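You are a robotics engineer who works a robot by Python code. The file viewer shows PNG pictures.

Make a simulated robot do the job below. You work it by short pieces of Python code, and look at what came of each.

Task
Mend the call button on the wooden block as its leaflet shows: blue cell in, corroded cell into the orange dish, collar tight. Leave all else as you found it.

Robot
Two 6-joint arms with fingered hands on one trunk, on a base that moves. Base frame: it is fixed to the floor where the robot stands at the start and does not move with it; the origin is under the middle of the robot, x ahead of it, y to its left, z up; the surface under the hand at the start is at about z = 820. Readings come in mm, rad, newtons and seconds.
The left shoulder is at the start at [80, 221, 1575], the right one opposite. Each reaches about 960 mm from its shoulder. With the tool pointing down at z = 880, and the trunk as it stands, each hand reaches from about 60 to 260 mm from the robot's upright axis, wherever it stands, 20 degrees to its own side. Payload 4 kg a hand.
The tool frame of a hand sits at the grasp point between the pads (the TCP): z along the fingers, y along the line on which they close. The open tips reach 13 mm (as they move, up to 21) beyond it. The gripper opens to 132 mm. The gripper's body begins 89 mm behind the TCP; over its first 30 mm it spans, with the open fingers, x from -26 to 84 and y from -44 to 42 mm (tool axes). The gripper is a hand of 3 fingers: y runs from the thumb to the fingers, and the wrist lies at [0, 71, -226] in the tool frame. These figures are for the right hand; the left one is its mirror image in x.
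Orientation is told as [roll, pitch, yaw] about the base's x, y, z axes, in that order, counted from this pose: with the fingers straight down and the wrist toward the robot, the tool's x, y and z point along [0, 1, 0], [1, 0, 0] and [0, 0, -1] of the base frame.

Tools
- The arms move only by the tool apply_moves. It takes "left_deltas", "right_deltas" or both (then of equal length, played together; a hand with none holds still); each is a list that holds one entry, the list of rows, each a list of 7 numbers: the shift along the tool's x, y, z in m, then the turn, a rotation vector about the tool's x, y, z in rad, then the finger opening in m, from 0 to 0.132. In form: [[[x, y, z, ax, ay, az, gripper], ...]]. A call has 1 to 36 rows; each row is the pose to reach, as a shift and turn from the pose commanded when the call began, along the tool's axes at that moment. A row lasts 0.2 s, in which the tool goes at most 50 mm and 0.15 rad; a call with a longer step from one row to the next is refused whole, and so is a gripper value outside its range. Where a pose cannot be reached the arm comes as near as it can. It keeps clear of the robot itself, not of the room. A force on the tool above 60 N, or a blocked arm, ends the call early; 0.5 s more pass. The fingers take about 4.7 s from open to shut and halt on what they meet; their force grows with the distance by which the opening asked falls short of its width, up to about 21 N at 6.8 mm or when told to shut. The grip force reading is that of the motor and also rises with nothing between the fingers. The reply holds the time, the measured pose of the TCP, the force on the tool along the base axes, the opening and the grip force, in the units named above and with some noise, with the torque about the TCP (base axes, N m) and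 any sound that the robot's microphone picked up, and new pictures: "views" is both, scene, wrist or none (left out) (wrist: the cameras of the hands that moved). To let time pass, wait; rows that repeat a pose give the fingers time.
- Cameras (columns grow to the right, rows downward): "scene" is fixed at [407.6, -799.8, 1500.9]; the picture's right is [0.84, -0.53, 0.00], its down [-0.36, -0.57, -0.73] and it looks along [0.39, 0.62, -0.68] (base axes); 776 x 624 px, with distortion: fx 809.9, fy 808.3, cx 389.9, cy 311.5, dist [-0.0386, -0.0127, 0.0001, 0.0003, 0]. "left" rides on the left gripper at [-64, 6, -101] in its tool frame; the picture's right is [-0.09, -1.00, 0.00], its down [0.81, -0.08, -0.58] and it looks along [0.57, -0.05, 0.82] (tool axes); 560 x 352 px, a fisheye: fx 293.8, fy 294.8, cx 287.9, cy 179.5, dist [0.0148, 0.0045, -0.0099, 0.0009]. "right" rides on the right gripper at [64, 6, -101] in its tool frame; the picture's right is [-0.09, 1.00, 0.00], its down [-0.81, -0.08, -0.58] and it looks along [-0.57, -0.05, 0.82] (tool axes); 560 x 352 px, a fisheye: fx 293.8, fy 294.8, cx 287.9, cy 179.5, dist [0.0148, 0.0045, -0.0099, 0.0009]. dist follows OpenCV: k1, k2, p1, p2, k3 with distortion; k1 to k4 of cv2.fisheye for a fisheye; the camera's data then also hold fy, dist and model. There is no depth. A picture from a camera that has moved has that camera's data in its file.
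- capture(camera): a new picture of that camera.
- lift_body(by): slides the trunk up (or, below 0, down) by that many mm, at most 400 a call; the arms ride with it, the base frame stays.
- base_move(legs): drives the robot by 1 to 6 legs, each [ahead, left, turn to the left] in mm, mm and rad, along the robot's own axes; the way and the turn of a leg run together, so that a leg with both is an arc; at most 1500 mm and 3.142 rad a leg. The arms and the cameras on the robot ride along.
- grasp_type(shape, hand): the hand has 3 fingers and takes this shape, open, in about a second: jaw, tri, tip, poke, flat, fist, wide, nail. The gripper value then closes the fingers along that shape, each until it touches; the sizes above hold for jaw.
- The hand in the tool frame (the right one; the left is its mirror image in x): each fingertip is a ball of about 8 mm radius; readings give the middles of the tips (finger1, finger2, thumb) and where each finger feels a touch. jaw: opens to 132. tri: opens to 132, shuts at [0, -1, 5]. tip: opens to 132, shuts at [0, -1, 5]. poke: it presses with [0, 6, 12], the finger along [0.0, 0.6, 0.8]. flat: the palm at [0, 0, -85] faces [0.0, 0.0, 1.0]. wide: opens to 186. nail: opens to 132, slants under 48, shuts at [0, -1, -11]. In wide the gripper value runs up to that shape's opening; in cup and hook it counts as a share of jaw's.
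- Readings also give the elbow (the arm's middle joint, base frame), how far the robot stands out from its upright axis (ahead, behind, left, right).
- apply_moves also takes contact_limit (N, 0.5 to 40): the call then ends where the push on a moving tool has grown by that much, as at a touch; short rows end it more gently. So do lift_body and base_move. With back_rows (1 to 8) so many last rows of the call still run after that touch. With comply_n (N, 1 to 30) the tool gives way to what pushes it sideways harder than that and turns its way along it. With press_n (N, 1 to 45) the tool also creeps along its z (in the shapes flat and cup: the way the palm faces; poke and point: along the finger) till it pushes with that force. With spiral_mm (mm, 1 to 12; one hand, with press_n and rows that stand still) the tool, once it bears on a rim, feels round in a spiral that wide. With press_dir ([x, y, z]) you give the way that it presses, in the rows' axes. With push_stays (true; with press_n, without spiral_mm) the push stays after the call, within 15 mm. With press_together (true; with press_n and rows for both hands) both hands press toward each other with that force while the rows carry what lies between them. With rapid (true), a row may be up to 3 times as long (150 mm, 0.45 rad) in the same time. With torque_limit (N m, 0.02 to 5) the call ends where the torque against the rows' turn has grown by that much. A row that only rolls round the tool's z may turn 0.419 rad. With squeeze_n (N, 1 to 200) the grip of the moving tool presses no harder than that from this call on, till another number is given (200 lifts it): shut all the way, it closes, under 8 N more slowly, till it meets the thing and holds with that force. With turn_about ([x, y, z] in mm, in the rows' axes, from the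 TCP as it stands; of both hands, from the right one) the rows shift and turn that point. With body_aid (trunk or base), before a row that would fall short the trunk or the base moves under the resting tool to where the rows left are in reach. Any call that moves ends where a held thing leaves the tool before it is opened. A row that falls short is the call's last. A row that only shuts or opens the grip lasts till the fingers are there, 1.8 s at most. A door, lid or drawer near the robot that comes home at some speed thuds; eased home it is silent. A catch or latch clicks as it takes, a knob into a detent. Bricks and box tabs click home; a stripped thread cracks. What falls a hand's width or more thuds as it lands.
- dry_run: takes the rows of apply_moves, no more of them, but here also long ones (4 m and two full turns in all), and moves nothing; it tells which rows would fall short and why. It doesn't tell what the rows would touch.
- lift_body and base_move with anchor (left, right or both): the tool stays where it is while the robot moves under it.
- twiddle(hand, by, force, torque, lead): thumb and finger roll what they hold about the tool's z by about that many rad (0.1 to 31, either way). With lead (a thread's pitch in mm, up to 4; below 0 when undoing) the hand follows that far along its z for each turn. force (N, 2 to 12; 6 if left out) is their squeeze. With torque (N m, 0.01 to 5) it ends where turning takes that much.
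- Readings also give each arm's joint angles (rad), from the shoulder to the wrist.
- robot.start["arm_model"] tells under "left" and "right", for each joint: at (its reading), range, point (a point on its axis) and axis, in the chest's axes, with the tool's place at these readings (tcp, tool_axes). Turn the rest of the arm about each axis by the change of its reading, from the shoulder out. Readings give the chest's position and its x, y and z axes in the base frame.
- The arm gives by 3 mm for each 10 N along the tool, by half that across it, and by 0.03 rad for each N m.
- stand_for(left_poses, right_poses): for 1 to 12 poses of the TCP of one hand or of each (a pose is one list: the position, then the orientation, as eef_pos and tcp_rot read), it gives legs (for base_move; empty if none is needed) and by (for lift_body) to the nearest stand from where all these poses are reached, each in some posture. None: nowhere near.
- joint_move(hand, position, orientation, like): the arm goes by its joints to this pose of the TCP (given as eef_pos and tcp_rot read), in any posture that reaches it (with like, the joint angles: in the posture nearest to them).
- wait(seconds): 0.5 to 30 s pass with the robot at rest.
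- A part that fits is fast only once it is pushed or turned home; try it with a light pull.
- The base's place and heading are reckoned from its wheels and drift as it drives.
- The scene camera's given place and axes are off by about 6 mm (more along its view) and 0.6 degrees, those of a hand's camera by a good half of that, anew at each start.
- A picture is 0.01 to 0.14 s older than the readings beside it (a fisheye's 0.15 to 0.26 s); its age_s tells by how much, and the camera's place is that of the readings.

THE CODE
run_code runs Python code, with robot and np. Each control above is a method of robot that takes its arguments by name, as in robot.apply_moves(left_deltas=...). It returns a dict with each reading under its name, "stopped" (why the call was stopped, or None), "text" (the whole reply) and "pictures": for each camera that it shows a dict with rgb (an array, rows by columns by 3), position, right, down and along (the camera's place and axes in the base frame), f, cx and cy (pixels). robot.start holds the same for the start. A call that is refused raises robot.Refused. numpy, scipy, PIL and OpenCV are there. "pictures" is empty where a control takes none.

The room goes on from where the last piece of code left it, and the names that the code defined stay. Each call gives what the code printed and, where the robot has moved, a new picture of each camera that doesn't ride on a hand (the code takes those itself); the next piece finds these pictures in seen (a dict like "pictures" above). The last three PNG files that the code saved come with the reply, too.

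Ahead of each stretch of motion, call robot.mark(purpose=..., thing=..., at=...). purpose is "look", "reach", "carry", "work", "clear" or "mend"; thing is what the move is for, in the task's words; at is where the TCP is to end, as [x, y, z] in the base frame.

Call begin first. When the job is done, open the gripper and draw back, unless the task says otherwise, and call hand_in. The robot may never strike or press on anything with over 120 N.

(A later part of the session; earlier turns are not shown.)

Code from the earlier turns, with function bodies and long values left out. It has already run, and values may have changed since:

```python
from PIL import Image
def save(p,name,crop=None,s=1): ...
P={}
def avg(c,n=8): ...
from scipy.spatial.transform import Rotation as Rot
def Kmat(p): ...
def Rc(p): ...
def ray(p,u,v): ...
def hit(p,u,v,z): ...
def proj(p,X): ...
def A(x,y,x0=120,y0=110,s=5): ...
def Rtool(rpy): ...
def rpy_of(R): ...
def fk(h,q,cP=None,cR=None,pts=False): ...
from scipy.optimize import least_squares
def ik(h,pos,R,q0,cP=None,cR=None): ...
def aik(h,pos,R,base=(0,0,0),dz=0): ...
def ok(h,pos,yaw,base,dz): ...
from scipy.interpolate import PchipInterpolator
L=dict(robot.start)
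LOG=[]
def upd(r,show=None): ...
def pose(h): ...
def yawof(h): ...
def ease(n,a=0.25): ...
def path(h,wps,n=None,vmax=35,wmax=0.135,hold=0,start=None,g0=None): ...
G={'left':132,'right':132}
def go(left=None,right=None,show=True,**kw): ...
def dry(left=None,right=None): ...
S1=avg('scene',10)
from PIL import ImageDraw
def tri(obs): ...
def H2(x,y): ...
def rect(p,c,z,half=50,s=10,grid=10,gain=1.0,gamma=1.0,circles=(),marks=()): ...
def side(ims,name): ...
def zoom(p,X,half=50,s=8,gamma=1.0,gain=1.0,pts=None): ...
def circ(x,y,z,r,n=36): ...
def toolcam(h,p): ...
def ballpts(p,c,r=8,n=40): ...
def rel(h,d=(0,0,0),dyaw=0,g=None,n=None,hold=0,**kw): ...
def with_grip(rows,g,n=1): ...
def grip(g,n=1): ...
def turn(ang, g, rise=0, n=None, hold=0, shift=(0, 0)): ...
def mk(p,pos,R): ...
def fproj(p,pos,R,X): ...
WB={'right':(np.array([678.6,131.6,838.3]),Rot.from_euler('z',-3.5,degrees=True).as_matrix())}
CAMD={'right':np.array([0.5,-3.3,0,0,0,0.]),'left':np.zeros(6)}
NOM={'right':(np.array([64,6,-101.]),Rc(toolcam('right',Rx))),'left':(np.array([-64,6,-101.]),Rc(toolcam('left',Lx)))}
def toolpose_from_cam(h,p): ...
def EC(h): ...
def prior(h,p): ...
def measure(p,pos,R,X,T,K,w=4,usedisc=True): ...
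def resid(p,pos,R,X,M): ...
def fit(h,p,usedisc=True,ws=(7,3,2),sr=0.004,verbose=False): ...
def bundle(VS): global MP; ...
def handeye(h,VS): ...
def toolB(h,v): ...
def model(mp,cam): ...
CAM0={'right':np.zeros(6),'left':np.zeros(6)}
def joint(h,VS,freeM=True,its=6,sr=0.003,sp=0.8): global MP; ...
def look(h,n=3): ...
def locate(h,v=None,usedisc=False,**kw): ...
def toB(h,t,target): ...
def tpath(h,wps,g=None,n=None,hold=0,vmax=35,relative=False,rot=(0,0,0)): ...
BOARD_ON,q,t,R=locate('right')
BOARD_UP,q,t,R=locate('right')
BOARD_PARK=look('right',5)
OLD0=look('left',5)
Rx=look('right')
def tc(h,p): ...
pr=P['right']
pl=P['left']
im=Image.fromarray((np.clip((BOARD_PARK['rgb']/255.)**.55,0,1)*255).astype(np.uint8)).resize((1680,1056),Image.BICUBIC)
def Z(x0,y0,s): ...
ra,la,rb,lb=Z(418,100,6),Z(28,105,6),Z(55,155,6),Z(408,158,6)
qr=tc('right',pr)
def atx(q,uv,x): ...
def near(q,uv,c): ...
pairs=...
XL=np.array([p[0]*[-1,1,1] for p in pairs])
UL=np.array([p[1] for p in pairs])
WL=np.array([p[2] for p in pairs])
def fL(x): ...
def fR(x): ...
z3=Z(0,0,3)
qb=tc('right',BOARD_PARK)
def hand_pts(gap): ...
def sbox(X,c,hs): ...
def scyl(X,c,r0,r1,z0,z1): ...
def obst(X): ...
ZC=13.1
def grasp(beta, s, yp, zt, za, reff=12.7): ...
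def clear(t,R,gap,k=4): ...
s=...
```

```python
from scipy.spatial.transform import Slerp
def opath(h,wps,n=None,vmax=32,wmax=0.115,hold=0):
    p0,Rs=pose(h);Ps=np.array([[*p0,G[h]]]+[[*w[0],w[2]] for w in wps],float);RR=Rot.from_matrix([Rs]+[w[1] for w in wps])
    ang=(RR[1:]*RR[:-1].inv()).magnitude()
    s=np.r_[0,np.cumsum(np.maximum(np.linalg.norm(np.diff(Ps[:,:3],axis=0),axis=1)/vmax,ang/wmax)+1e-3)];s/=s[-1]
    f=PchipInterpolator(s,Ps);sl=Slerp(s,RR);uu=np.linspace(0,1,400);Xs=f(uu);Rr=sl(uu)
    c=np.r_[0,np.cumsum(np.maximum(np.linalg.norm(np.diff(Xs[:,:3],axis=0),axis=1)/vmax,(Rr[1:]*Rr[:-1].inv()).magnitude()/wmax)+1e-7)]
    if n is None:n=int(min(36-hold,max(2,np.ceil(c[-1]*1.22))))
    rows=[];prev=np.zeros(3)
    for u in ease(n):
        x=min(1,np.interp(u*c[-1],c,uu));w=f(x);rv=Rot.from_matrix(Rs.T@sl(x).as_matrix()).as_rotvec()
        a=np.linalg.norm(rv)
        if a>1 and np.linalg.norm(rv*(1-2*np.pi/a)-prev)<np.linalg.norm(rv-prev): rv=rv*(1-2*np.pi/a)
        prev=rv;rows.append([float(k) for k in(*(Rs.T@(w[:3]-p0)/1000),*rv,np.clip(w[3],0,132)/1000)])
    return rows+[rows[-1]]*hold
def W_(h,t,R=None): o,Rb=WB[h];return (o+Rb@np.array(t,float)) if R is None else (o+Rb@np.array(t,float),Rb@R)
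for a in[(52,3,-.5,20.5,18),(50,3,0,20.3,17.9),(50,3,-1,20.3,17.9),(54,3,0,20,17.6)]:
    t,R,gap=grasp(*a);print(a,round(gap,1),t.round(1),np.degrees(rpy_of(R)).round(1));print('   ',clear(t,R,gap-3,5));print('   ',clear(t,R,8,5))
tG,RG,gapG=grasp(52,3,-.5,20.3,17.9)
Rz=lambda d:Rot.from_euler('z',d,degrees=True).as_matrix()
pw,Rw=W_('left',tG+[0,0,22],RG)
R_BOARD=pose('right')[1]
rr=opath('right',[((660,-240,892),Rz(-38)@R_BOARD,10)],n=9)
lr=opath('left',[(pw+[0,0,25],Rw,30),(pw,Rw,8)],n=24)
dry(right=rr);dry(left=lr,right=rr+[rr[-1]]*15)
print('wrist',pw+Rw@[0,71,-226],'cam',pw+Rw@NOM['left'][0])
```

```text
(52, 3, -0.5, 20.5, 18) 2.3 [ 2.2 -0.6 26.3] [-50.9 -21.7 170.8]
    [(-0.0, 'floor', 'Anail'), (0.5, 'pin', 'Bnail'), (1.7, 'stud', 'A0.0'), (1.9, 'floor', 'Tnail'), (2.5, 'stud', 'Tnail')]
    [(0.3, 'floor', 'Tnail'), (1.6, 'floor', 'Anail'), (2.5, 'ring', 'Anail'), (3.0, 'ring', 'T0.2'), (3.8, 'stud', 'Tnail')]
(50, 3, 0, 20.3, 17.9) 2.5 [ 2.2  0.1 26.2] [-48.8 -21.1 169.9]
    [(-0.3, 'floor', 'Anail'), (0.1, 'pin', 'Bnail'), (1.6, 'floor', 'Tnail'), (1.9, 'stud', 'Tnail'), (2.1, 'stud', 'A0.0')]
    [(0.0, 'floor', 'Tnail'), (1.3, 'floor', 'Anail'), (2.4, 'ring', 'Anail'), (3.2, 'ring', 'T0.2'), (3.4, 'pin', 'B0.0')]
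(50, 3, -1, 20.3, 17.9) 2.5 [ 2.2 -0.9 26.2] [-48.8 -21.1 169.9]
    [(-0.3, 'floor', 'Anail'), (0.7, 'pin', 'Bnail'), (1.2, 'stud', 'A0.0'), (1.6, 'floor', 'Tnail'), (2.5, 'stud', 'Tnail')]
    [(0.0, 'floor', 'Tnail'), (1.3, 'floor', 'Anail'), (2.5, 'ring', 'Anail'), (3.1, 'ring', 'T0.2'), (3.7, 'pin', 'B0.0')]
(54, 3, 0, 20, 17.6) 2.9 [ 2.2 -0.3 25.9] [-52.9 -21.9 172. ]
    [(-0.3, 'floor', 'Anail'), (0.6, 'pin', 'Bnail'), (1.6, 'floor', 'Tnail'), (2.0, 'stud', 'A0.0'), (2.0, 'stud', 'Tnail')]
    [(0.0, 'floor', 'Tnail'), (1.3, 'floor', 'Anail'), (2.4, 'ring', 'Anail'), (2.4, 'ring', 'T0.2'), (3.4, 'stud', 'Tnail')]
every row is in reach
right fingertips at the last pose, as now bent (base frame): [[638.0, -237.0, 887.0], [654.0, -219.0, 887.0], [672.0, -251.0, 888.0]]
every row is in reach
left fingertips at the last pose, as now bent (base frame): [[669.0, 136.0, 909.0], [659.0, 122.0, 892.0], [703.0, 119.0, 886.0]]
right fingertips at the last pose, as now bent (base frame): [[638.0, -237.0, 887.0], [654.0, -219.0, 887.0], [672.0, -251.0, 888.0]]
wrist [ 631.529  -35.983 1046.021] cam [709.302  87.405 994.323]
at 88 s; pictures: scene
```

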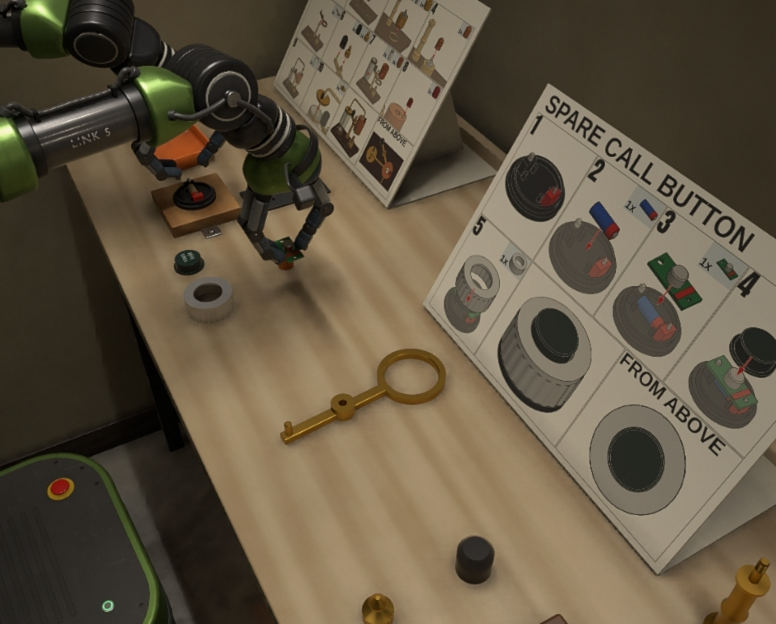

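```python
robot.mark(purpose="reach",thing="corroded cell",at=[682,132,865])
upd(robot.grasp_type(shape='tip',hand='left'),'left');G['left']=132
print(L['left_fingertips'])
rr=opath('right',[((660,-240,892),Rz(-38)@R_BOARD,10)],n=11)
lr=opath('left',[(pw+[0,0,22],Rw,20),(pw,Rw,8)],n=24,hold=2)
go(left=lr,right=rr+[rr[-1]]*15)
print(L['left_fingertips'],L['left_joint angles'])
OLD1,q,t,R=locate('left',ws=(9,5,3,2))
print('target',tG,np.degrees(rpy_of(RG)))
im=Image.fromarray((np.clip((OLD1['rgb']/255.)**.55,0,1)*255).astype(np.uint8)).resize((1400,880),Image.BICUBIC);im.save('l.png')
tips=t+np.array(L['left_fingertips'])@R.T;print(tips)
zoom(q,(0,0,25),70,7,gamma=.4,gain=1.2,pts=np.vstack([ballpts(q,c) for c in tips])).save('a.png')
```

```text
left pos [678.3, 134.3, 884.2] rot [-0.004, 0.003, 3.085] F [-0.4, 0.0, -0.9] T [0.03, 0.02, 0.0] gap 128.6 gf 0.1
  t 88.9 stopped: None | right_touch: [[11.7, 11.6, 5.5], [-11.8, 12.0, 6.2], [0.2, -11.9, 5.6]]
[[-12.2, 69.8, 5.6], [11.3, 70.0, 6.7], [0.4, -74.1, 3.3]]
left pos [682.4, 131.6, 887.8] rot [-0.882, -0.383, 2.918] F [0.3, -0.1, -0.2] T [-0.01, 0.01, 0.01] gap 8.2 gf 0.2
right pos [659.3, -239.1, 890.7] rot [-0.002, -0.029, 2.417] F [-0.4, 0.7, 0.4] T [-0.04, 0.0, -0.01] gap 13.2 gf 1.7
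  t 95.6 stopped: stopped in row 26 (right hand): the held thing left the tool; the commanded pose is now the measured one | left_mean force: [0.07, -0.12, 0.17] | right_mean force: [0.02, 0.32, -0.19] | left joints allow a turn about the tool's z of: [0.175, -0.524] | right joints allow a turn about the tool's z of: [1.745, -0.175] | stopped in row 26 (right hand): the held thing left the tool; the commanded pose is now the measured one
[[-12.0, 11.0, 5.5], [12.0, 12.2, 5.1], [0.0, -13.5, 4.0]] [-0.792, 0.428, 0.0, 0.771, -0.85, -1.288, -2.759]
n 68 med 0.08 d [ 0.667  1.61  -0.768] [-1.5  1.2 12.3]
left tool in block [ 4.21 -0.02 48.82] [-50.71 -21.9  171.31]
target [ 2.207 -0.6   26.173] [-50.837 -21.727 170.872]
[[ -1.942  12.919  58.312]
 [-12.142  -1.21   41.761]
 [ 16.13    1.295  41.437]]
at 96 s; pictures: scene, l.png, a.png
```

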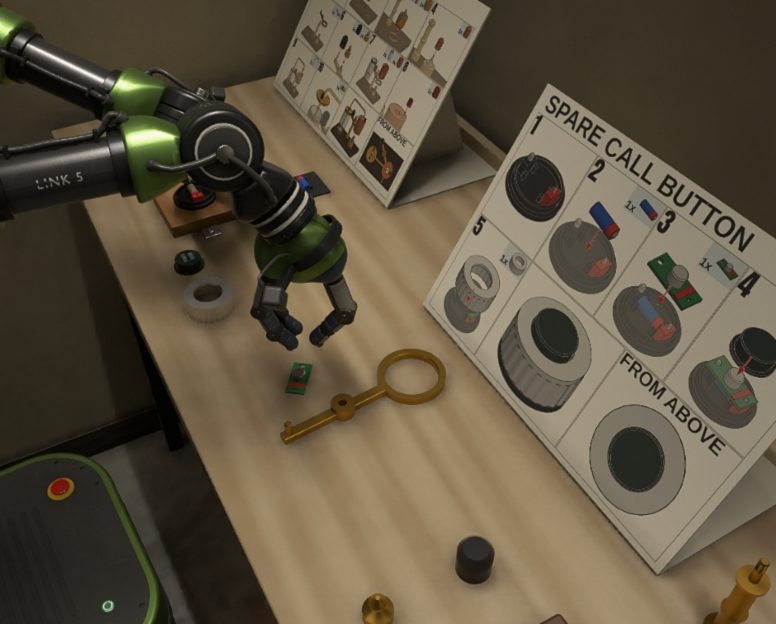

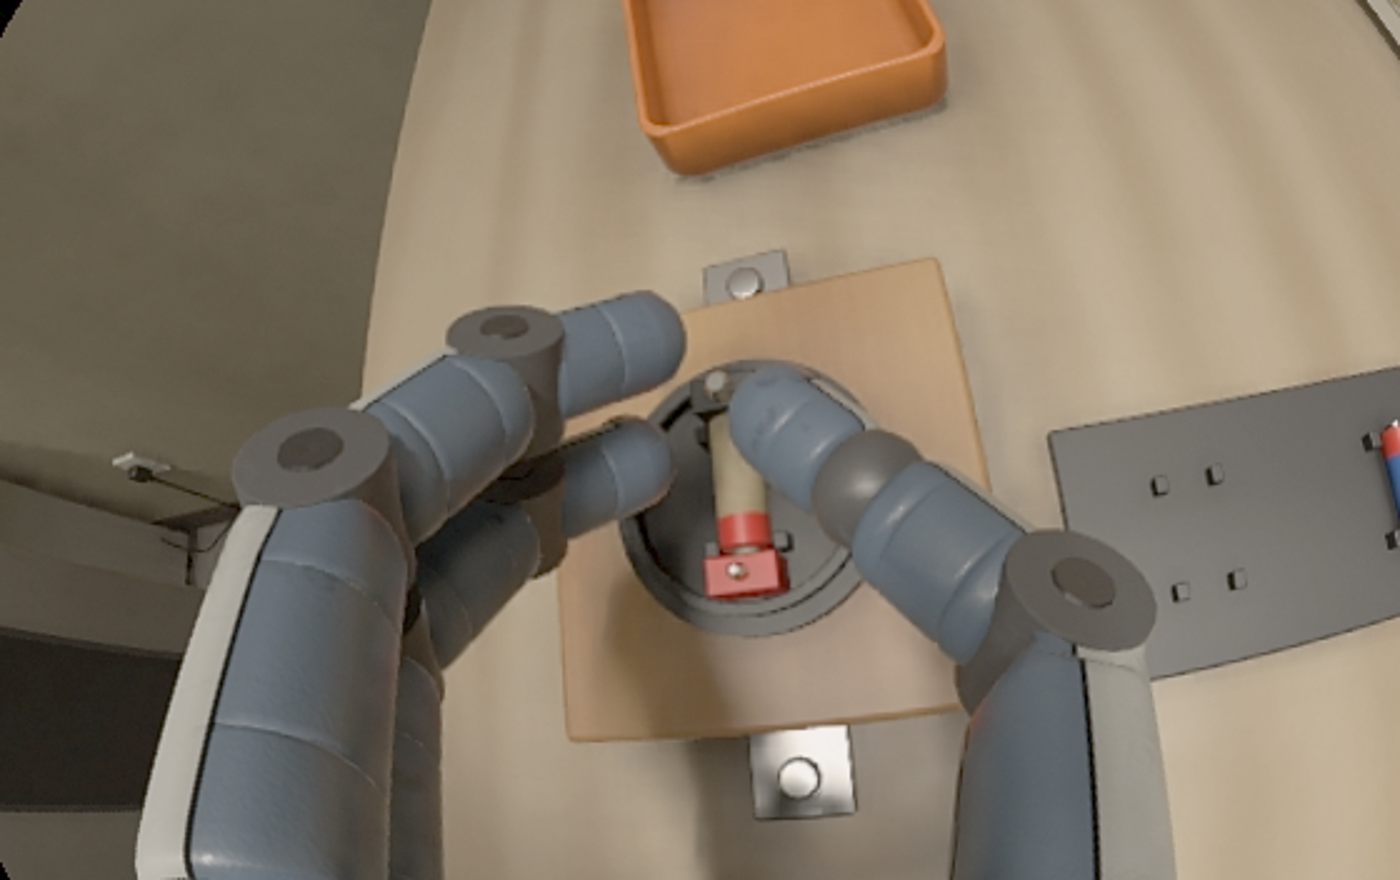

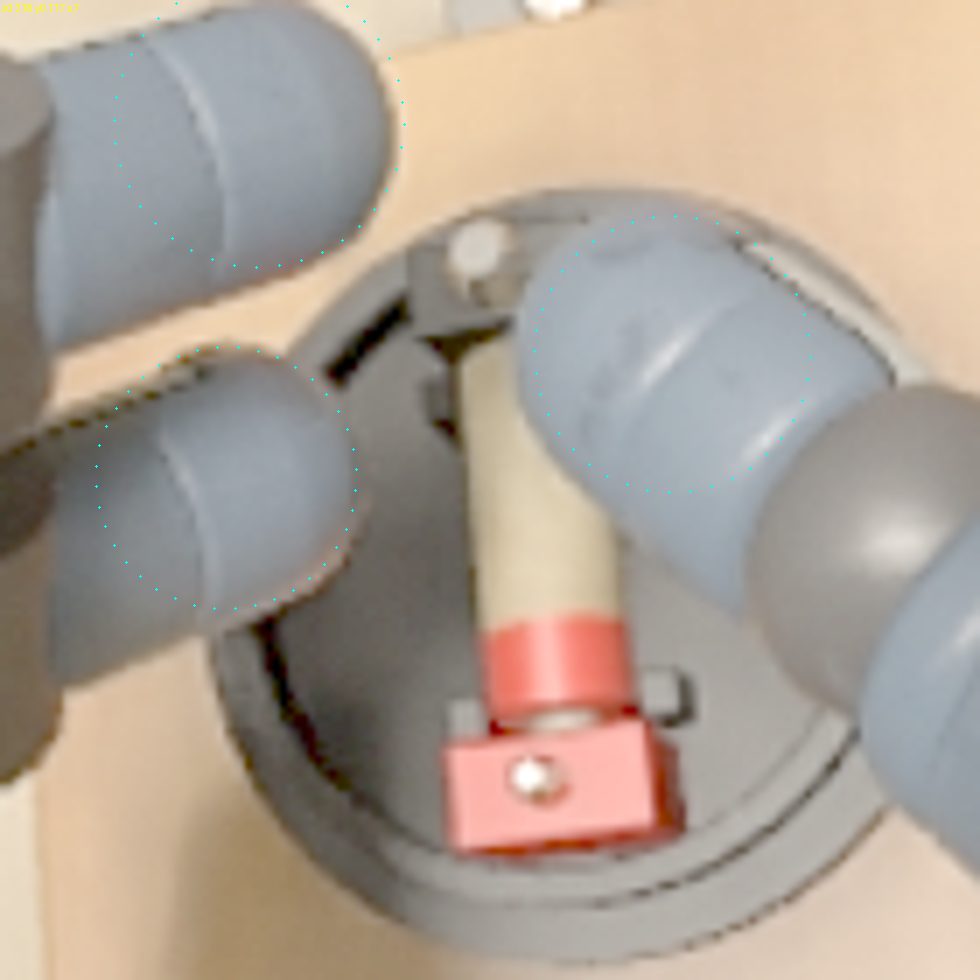

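```python
vs=[BOARD_ON,BOARD_UP,BOARD_PARK,Rx];print([v['t'] for v in vs])
ims=[]
for v in vs:
    im=zoom(v,(290,162),50,7,gamma=.6);d=ImageDraw.Draw(im,'RGBA')
    for k in range(0,700,70): d.line([(k,0),(k,700)],fill=(0,255,255,70));d.line([(0,k),(700,k)],fill=(0,255,255,70))
    ims.append(im)
o=Image.new('RGB',(1400,1400))
for i,im in enumerate(ims):o.paste(im,(700*(i%2),700*(i//2)))
o.save('a.png')
FALL=look('right');save(FALL,'r.png',s=2)
Sx=avg('scene',8)
side([zoom(S1,(360,395),90,4),zoom(Sx,(360,395),90,4)],'s.png')
print(L['text'])
```

```text
[78.2, 80.0, 82.7, 88.0]
t: 95.6
left_eef_pos: [682.4, 131.6, 887.8]
left_tcp_rot: [-0.882, -0.383, 2.918]
left_wrist_force: [0.3, -0.1, -0.2]
left_mean force: [0.07, -0.12, 0.17]
left_ft_torque: [-0.01, 0.01, 0.01]
left_finger_gap: 8.2
left_finger_force: 0.2
left_shape: tip
left_fingertips: [[-12.0, 11.0, 5.5], [12.0, 12.2, 5.1], [0.0, -13.5, 4.0]]
left_joint angles: [-0.792, 0.428, 0.0, 0.771, -0.85, -1.288, -2.759]
left_elbow: [413.6, 181.2, 1208.4]
right_eef_pos: [659.3, -239.1, 890.7]
right_tcp_rot: [-0.002, -0.029, 2.417]
right_wrist_force: [-0.4, 0.7, 0.4]
right_mean force: [0.02, 0.32, -0.19]
right_ft_torque: [-0.04, 0.0, -0.01]
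right_finger_gap: 13.2
right_finger_force: 1.7
right_shape: jaw
right_fingertips: [[12.3, 13.0, 4.0], [-11.4, 13.9, 5.4], [0.7, -14.1, 2.9]]
right_joint angles: [0.218, -0.119, 0.0, 1.695, -0.363, -1.0, -2.532]
right_elbow: [275.9, -119.2, 1153.4]
left joints allow a turn about the tool's z of: [0.175, -0.524]
right joints allow a turn about the tool's z of: [1.745, -0.175]
trunk travel left (down, up): [-785.0, 55.0]
robot x, y, heading: [200.6, 97.7, -0.003]
stands out: [539.0, 290.0, 321.0, 408.0]
chest position: [206.0, 96.4, 1532.5]
chest axes: [[1.0, -0.0042, -0.0019], [0.0042, 1.0, 0.001], [0.0019, -0.001, 1.0]]
stopped in row 26 (right hand): the held thing left the tool; the commanded pose is now the measured one
at 96 s; pictures: a.png, r.png, s.png
```

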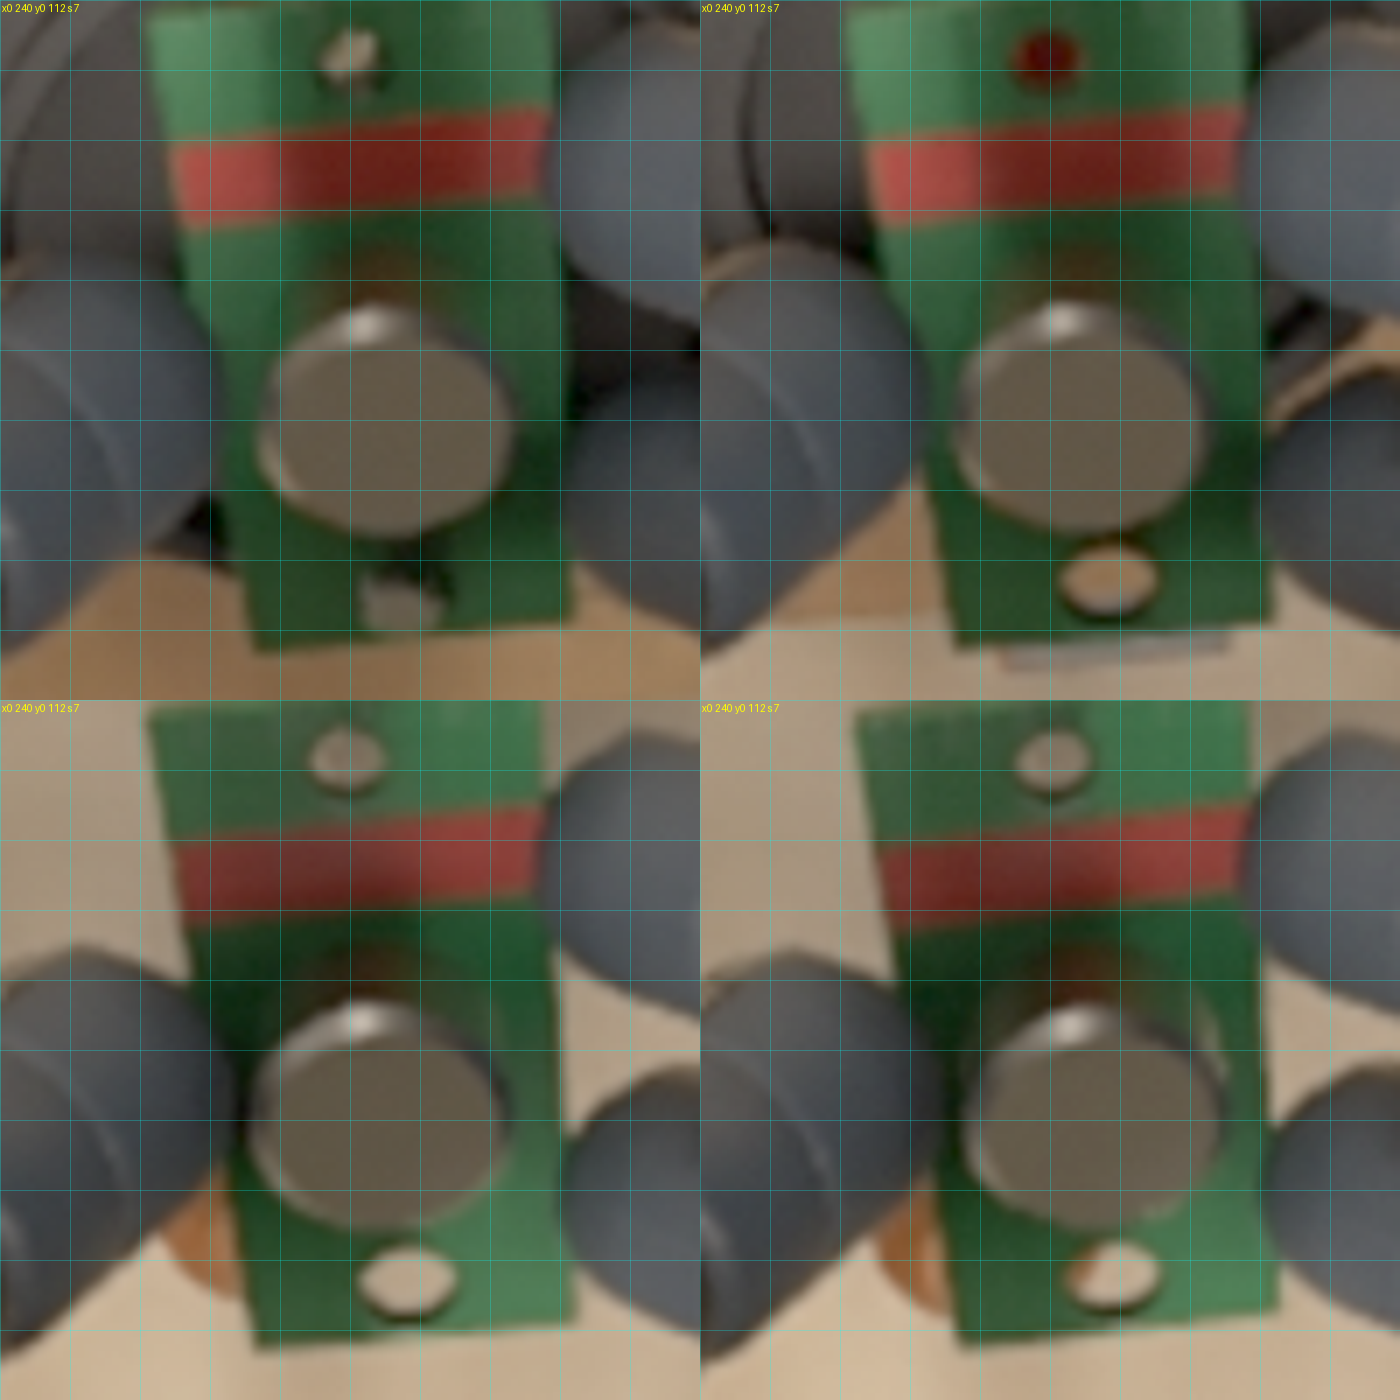

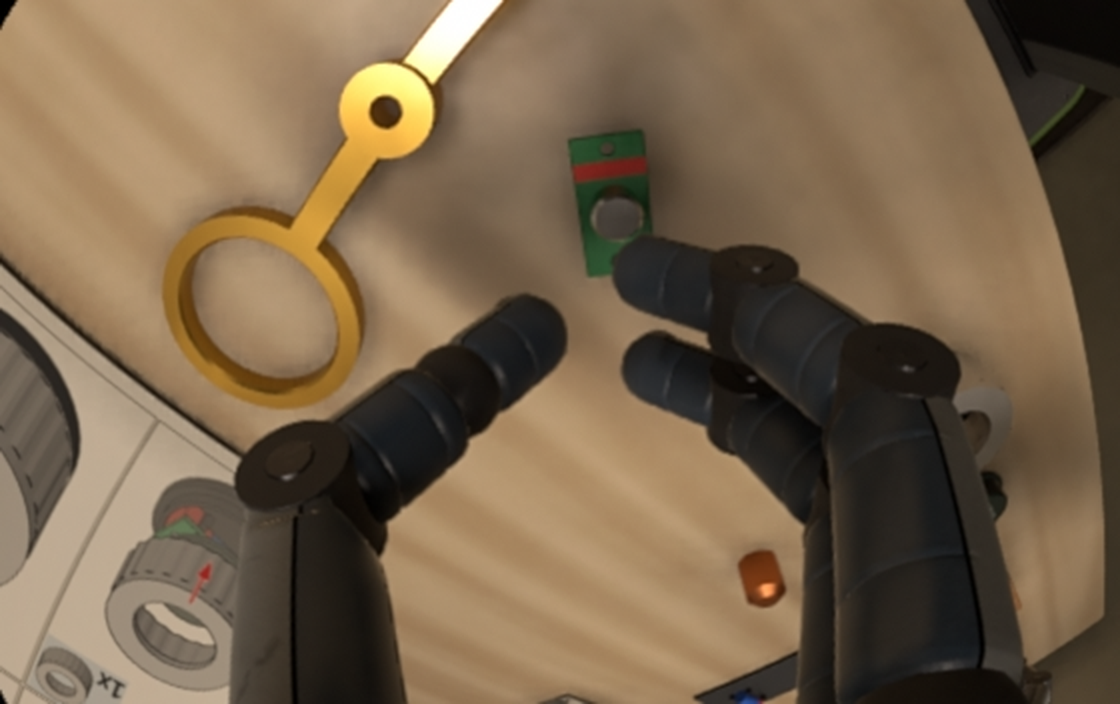

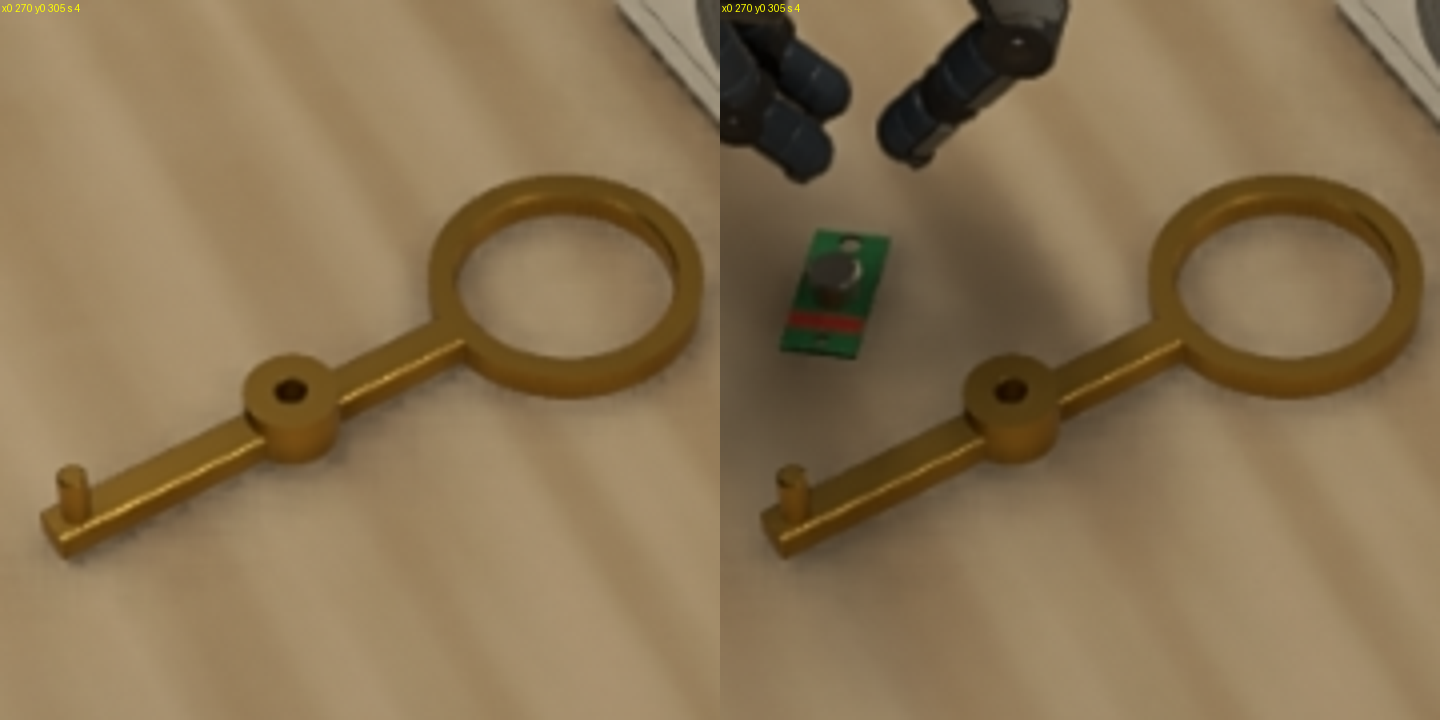

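```python
def show(h,v,q,t,R,c=(0,0,18),name='a.png',z=15):
    tips=t+np.array(L[h+'_fingertips'])@R.T;print('tips',tips.round(1).tolist())
    if L.get(h+'_touch') and h+'_touch' in LOG[-1]: print('touch',[None if x is None else (t+R@np.array(x)).round(1).tolist() for x in L[h+'_touch']])
    side([zoom(q,c,60,6,gamma=.4,gain=1.15,pts=np.vstack([ballpts(q,x) for x in tips])),rect(q,c[:2],z,30,12,5,gamma=.4,gain=1.15)],name)
t,R=toolB('left',OLD1)
go(left=tpath('left',[toB('left',t,tG+[0,0,12]),toB('left',t,tG+[0,0,3])],relative=True,n=6,hold=2),contact_limit=1.5)
OLD2,q,t,R=locate('left');show('left',OLD2,q,t,R)
```

```text
left pos [682.0, 132.4, 887.1] rot [-0.881, -0.38, 2.921] F [0.1, 1.3, -0.3] T [-0.01, -0.03, 0.02] gap 8.2 gf 0.0
  t 96.1 stopped: stopped in row 1 (right hand): the held thing left the tool; the commanded pose is now the measured one | left joints allow a turn about the tool's z of: [0.175, -0.349] | stopped in row 1 (right hand): the held thing left the tool; the commanded pose is now the measured one
n 67 med 0.08 d [1.363 1.291 1.324] [-1.3  1.9 12.6]
left tool in block [ 4.18 -0.04 48.79] [-50.67 -21.9  171.31]
tips [[-2.0, 12.9, 58.3], [-12.2, -1.2, 41.7], [16.1, 1.3, 41.4]]
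at 96 s; pictures: scene, a.png
```

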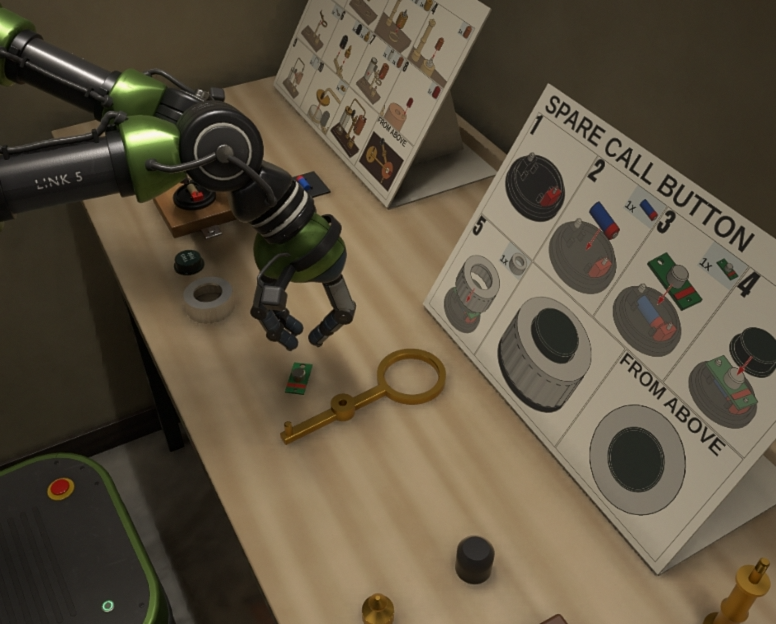

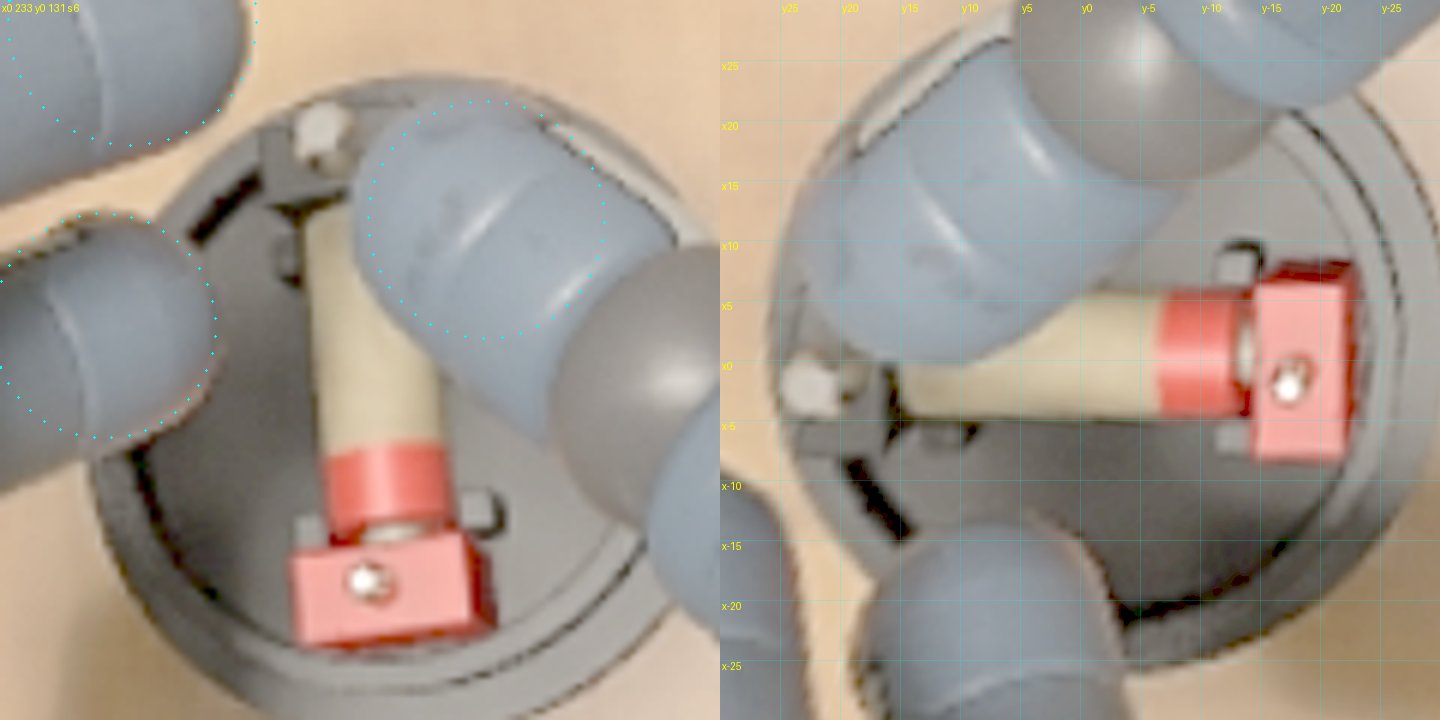

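```python
robot.mark(purpose="mend",thing="board of the call button",at=[659,-239,891])
upd(robot.grasp_type(shape='nail',hand='right'),'right');G['right']=132
robot.mark(purpose="reach",thing="corroded cell",at=[681,132,865])
t,R=toolB('left',OLD2)
go(left=tpath('left',[toB('left',t,tG+[.4,0,12]),toB('left',t,tG+[.4,0,3])],relative=True,n=6,hold=2),contact_limit=1.5)
OLD2,q,t,R=locate('left');show('left',OLD2,q,t,R)
```

```text
right pos [659.1, -238.9, 890.7] rot [-0.002, -0.029, 2.417] F [0.4, 0.3, -0.1] T [0.02, -0.01, 0.01] gap 131.1 gf 0.2
  t 97.0 stopped: None | 
left pos [679.6, 131.5, 865.5] rot [-0.881, -0.382, 2.919] F [-0.5, -0.7, 0.0] T [0.0, 0.0, -0.03] gap 8.2 gf 0.1
  t 98.8 stopped: None | left_mean force: [-0.32, 0.44, -0.06] | right_mean force: [-0.19, 0.27, -0.38] | left joints allow a turn about the tool's z of: [0.175, -0.175]
n 75 med 0.06 d [ 2.125  2.028 -0.548] [-1.3  1.9 12.3]
left tool in block [ 1.59 -0.   27.65] [-50.61 -22.01 171.27]
tips [[-4.5, 12.9, 37.1], [-14.8, -1.2, 20.6], [13.5, 1.3, 20.2]]
at 99 s; pictures: scene, a.png
```

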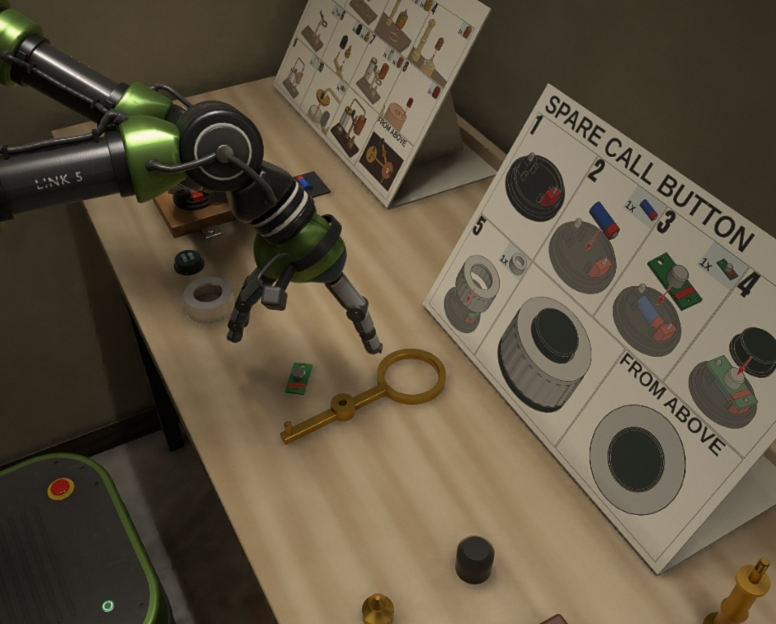

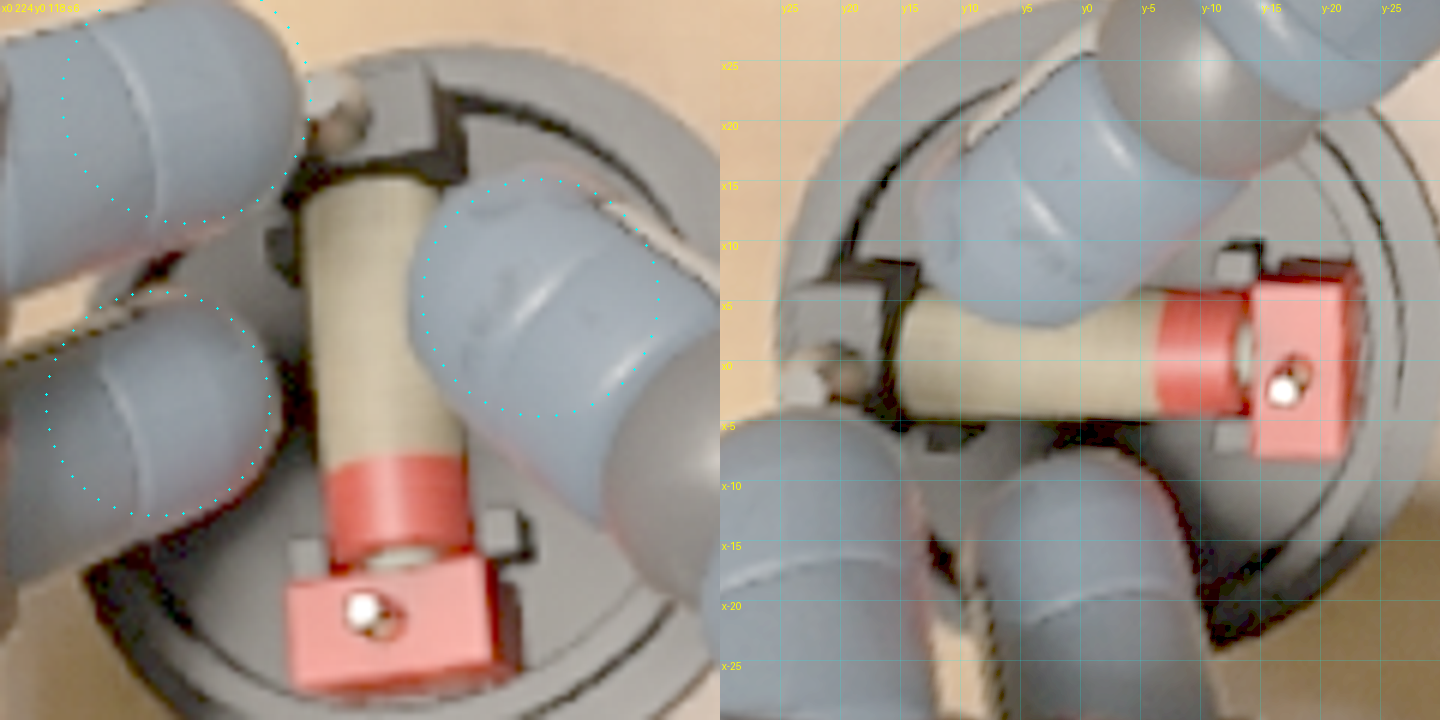

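```python
go(left=tpath('left',[toB('left',t,t+[1.0,-.5,-.8]),toB('left',t,t+[1.0,-.5,-4.2])],relative=True,n=6,hold=1),contact_limit=1.5)
OLD3,q,t,R=locate('left');show('left',OLD3,q,t,R)
```

```text
left pos [681.8, 130.7, 863.1] rot [-0.88, -0.382, 2.919] F [-0.4, -0.8, 0.2] T [0.01, -0.03, 0.01] gap 8.2 gf 0.0
  t 100.5 stopped: stopped in row 6 (left hand): the force on the tool changed by as much as was asked; the commanded pose now lies on the row's line, as far along as the tool got | left_touch: [-, -, [5.9, -23.4, -0.2]] | left joints allow a turn about the tool's z of: [0.175, -0.175] | stopped in row 6 (left hand): the force on the tool changed by as much as was asked; the commanded pose now lies on the row's line, as far along as the tool got
n 77 med 0.07 d [ 1.877  1.515 -1.261] [-0.5  0.6 12.5]
left tool in block [ 2.69 -1.14 25.48] [-50.64 -21.9  171.28]
tips [[-3.5, 11.8, 35.0], [-13.7, -2.3, 18.4], [14.6, 0.2, 18.1]]
touch [None, None, [21.9, -8.0, 12.6]]
at 100 s; pictures: scene, a.png
```

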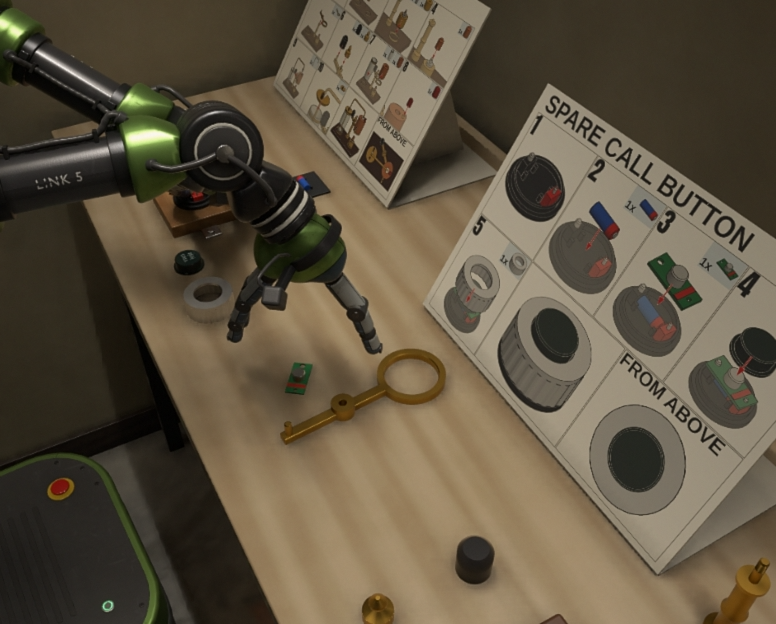

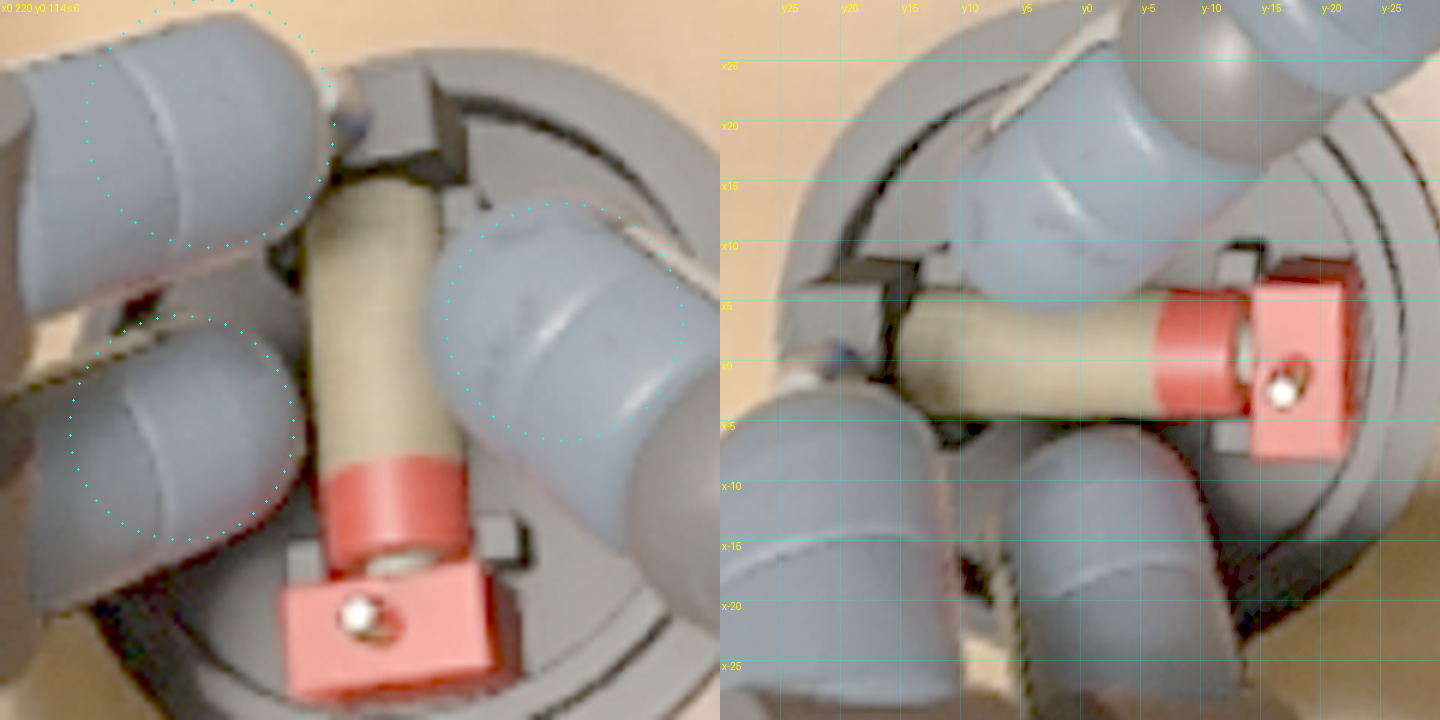

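```python
go(left=grip(0,2),squeeze_n=3)
print(L['left_fingertips'])
OLD4,q,t,R=locate('left');show('left',OLD4,q,t,R)
```

```text
left pos [682.0, 130.6, 863.5] rot [-0.882, -0.383, 2.918] F [0.8, -0.7, 1.1] T [-0.04, -0.02, 0.02] gap 0.1 gf 3.7
  t 101.6 stopped: None | left_mean force: [0.15, 0.05, 0.95] | left_touch: [-, [10.7, 3.3, 5.6], [5.4, -3.6, 6.5]] | right_mean force: [0.01, 0.04, -0.07] | left joints allow a turn about the tool's z of: [0.175, -0.175]
[[-12.2, 5.9, 3.6], [11.7, 9.1, 4.8], [-0.2, -7.4, 4.2]]
n 76 med 0.09 d [ 1.694  1.949 -1.208] [-2.3  1.6 12.7]
left tool in block [ 2.61 -1.04 25.81] [-50.54 -21.95 171.24]
tips [[1.4, 9.8, 34.6], [-10.8, -2.8, 18.0], [9.0, 1.4, 20.7]]
touch [None, [-5.2, -2.4, 16.1], [3.1, 0.5, 16.8]]
at 102 s; pictures: scene, a.png
```

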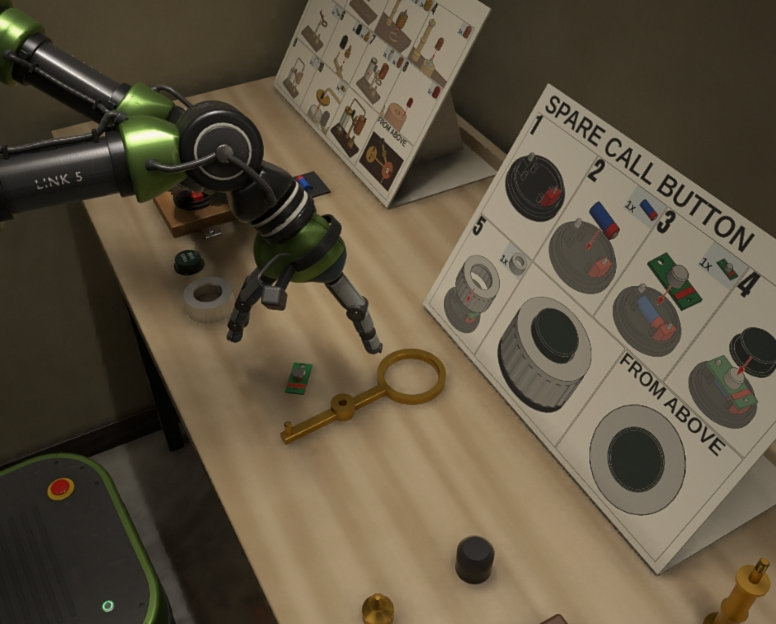

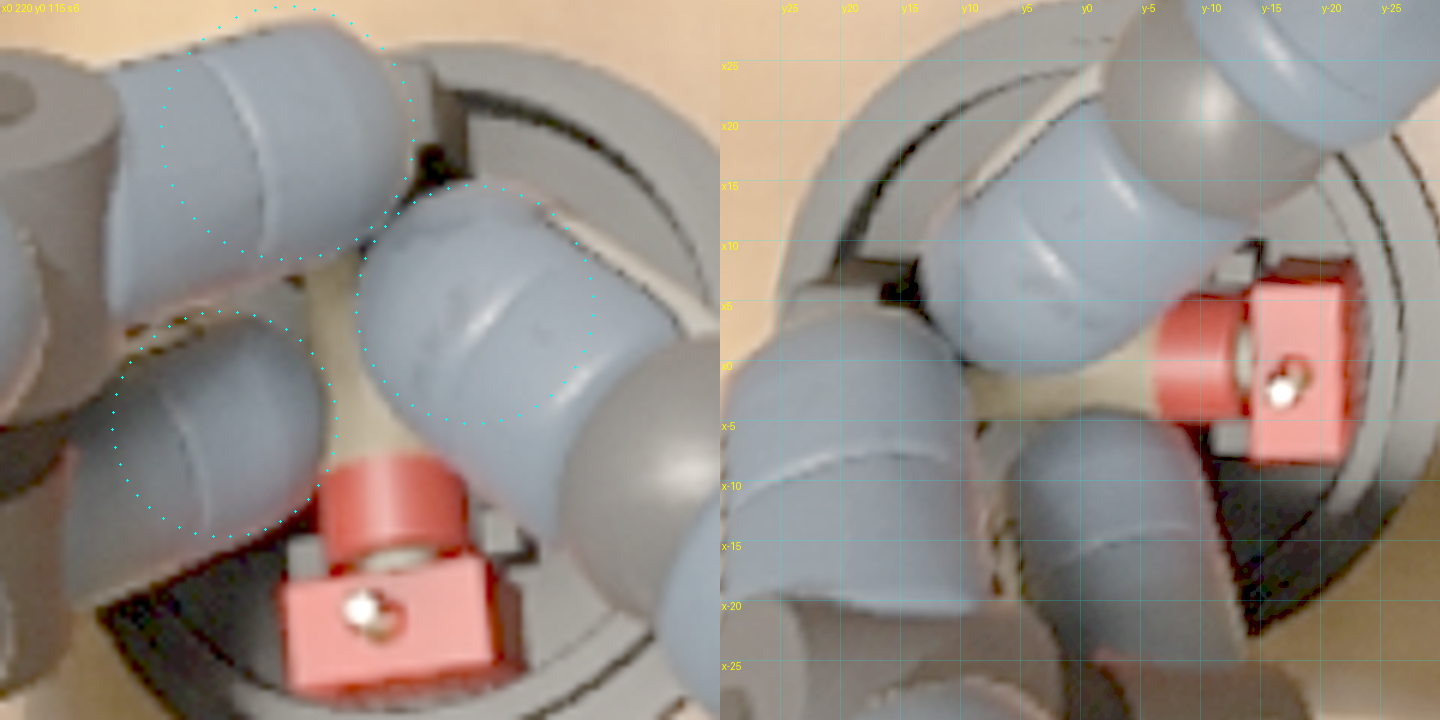

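```python
robot.mark(purpose="carry",thing="corroded cell",at=[715,296,845])
go(left=tpath('left',[(0,0,9)],relative=True,n=3))
print(L['left_fingertips'])
OLD5,q,t,R=locate('left');show('left',OLD5,q,t,R)
side([zoom(OLD4,(280,180),55,6,gamma=.5),zoom(OLD5,(280,180),55,6,gamma=.5)],'b.png')
Sx=avg('scene',6);zoom(Sx,(195,192),30,12,gamma=.55).save('s.png')
```

```text
left pos [681.3, 130.8, 872.5] rot [-0.879, -0.382, 2.919] F [0.6, 0.5, -0.5] T [0.0, -0.02, -0.01] gap 0.1 gf 2.8
  t 102.7 stopped: None | left joints allow a turn about the tool's z of: [0.175, -0.349]
[[-12.2, 5.9, 3.6], [11.9, 6.4, 5.4], [0.5, -4.8, 3.2]]
n 75 med 0.07 d [ 1.066  1.717 -1.29 ] [-1.8  2.2 14.3]
left tool in block [ 3.37 -1.51 34.04] [-50.5  -21.86 171.2 ]
tips [[2.2, 9.3, 42.9], [-7.7, -3.2, 24.7], [7.2, 0.1, 30.0]]
at 103 s; pictures: scene, a.png, b.png, s.png
```

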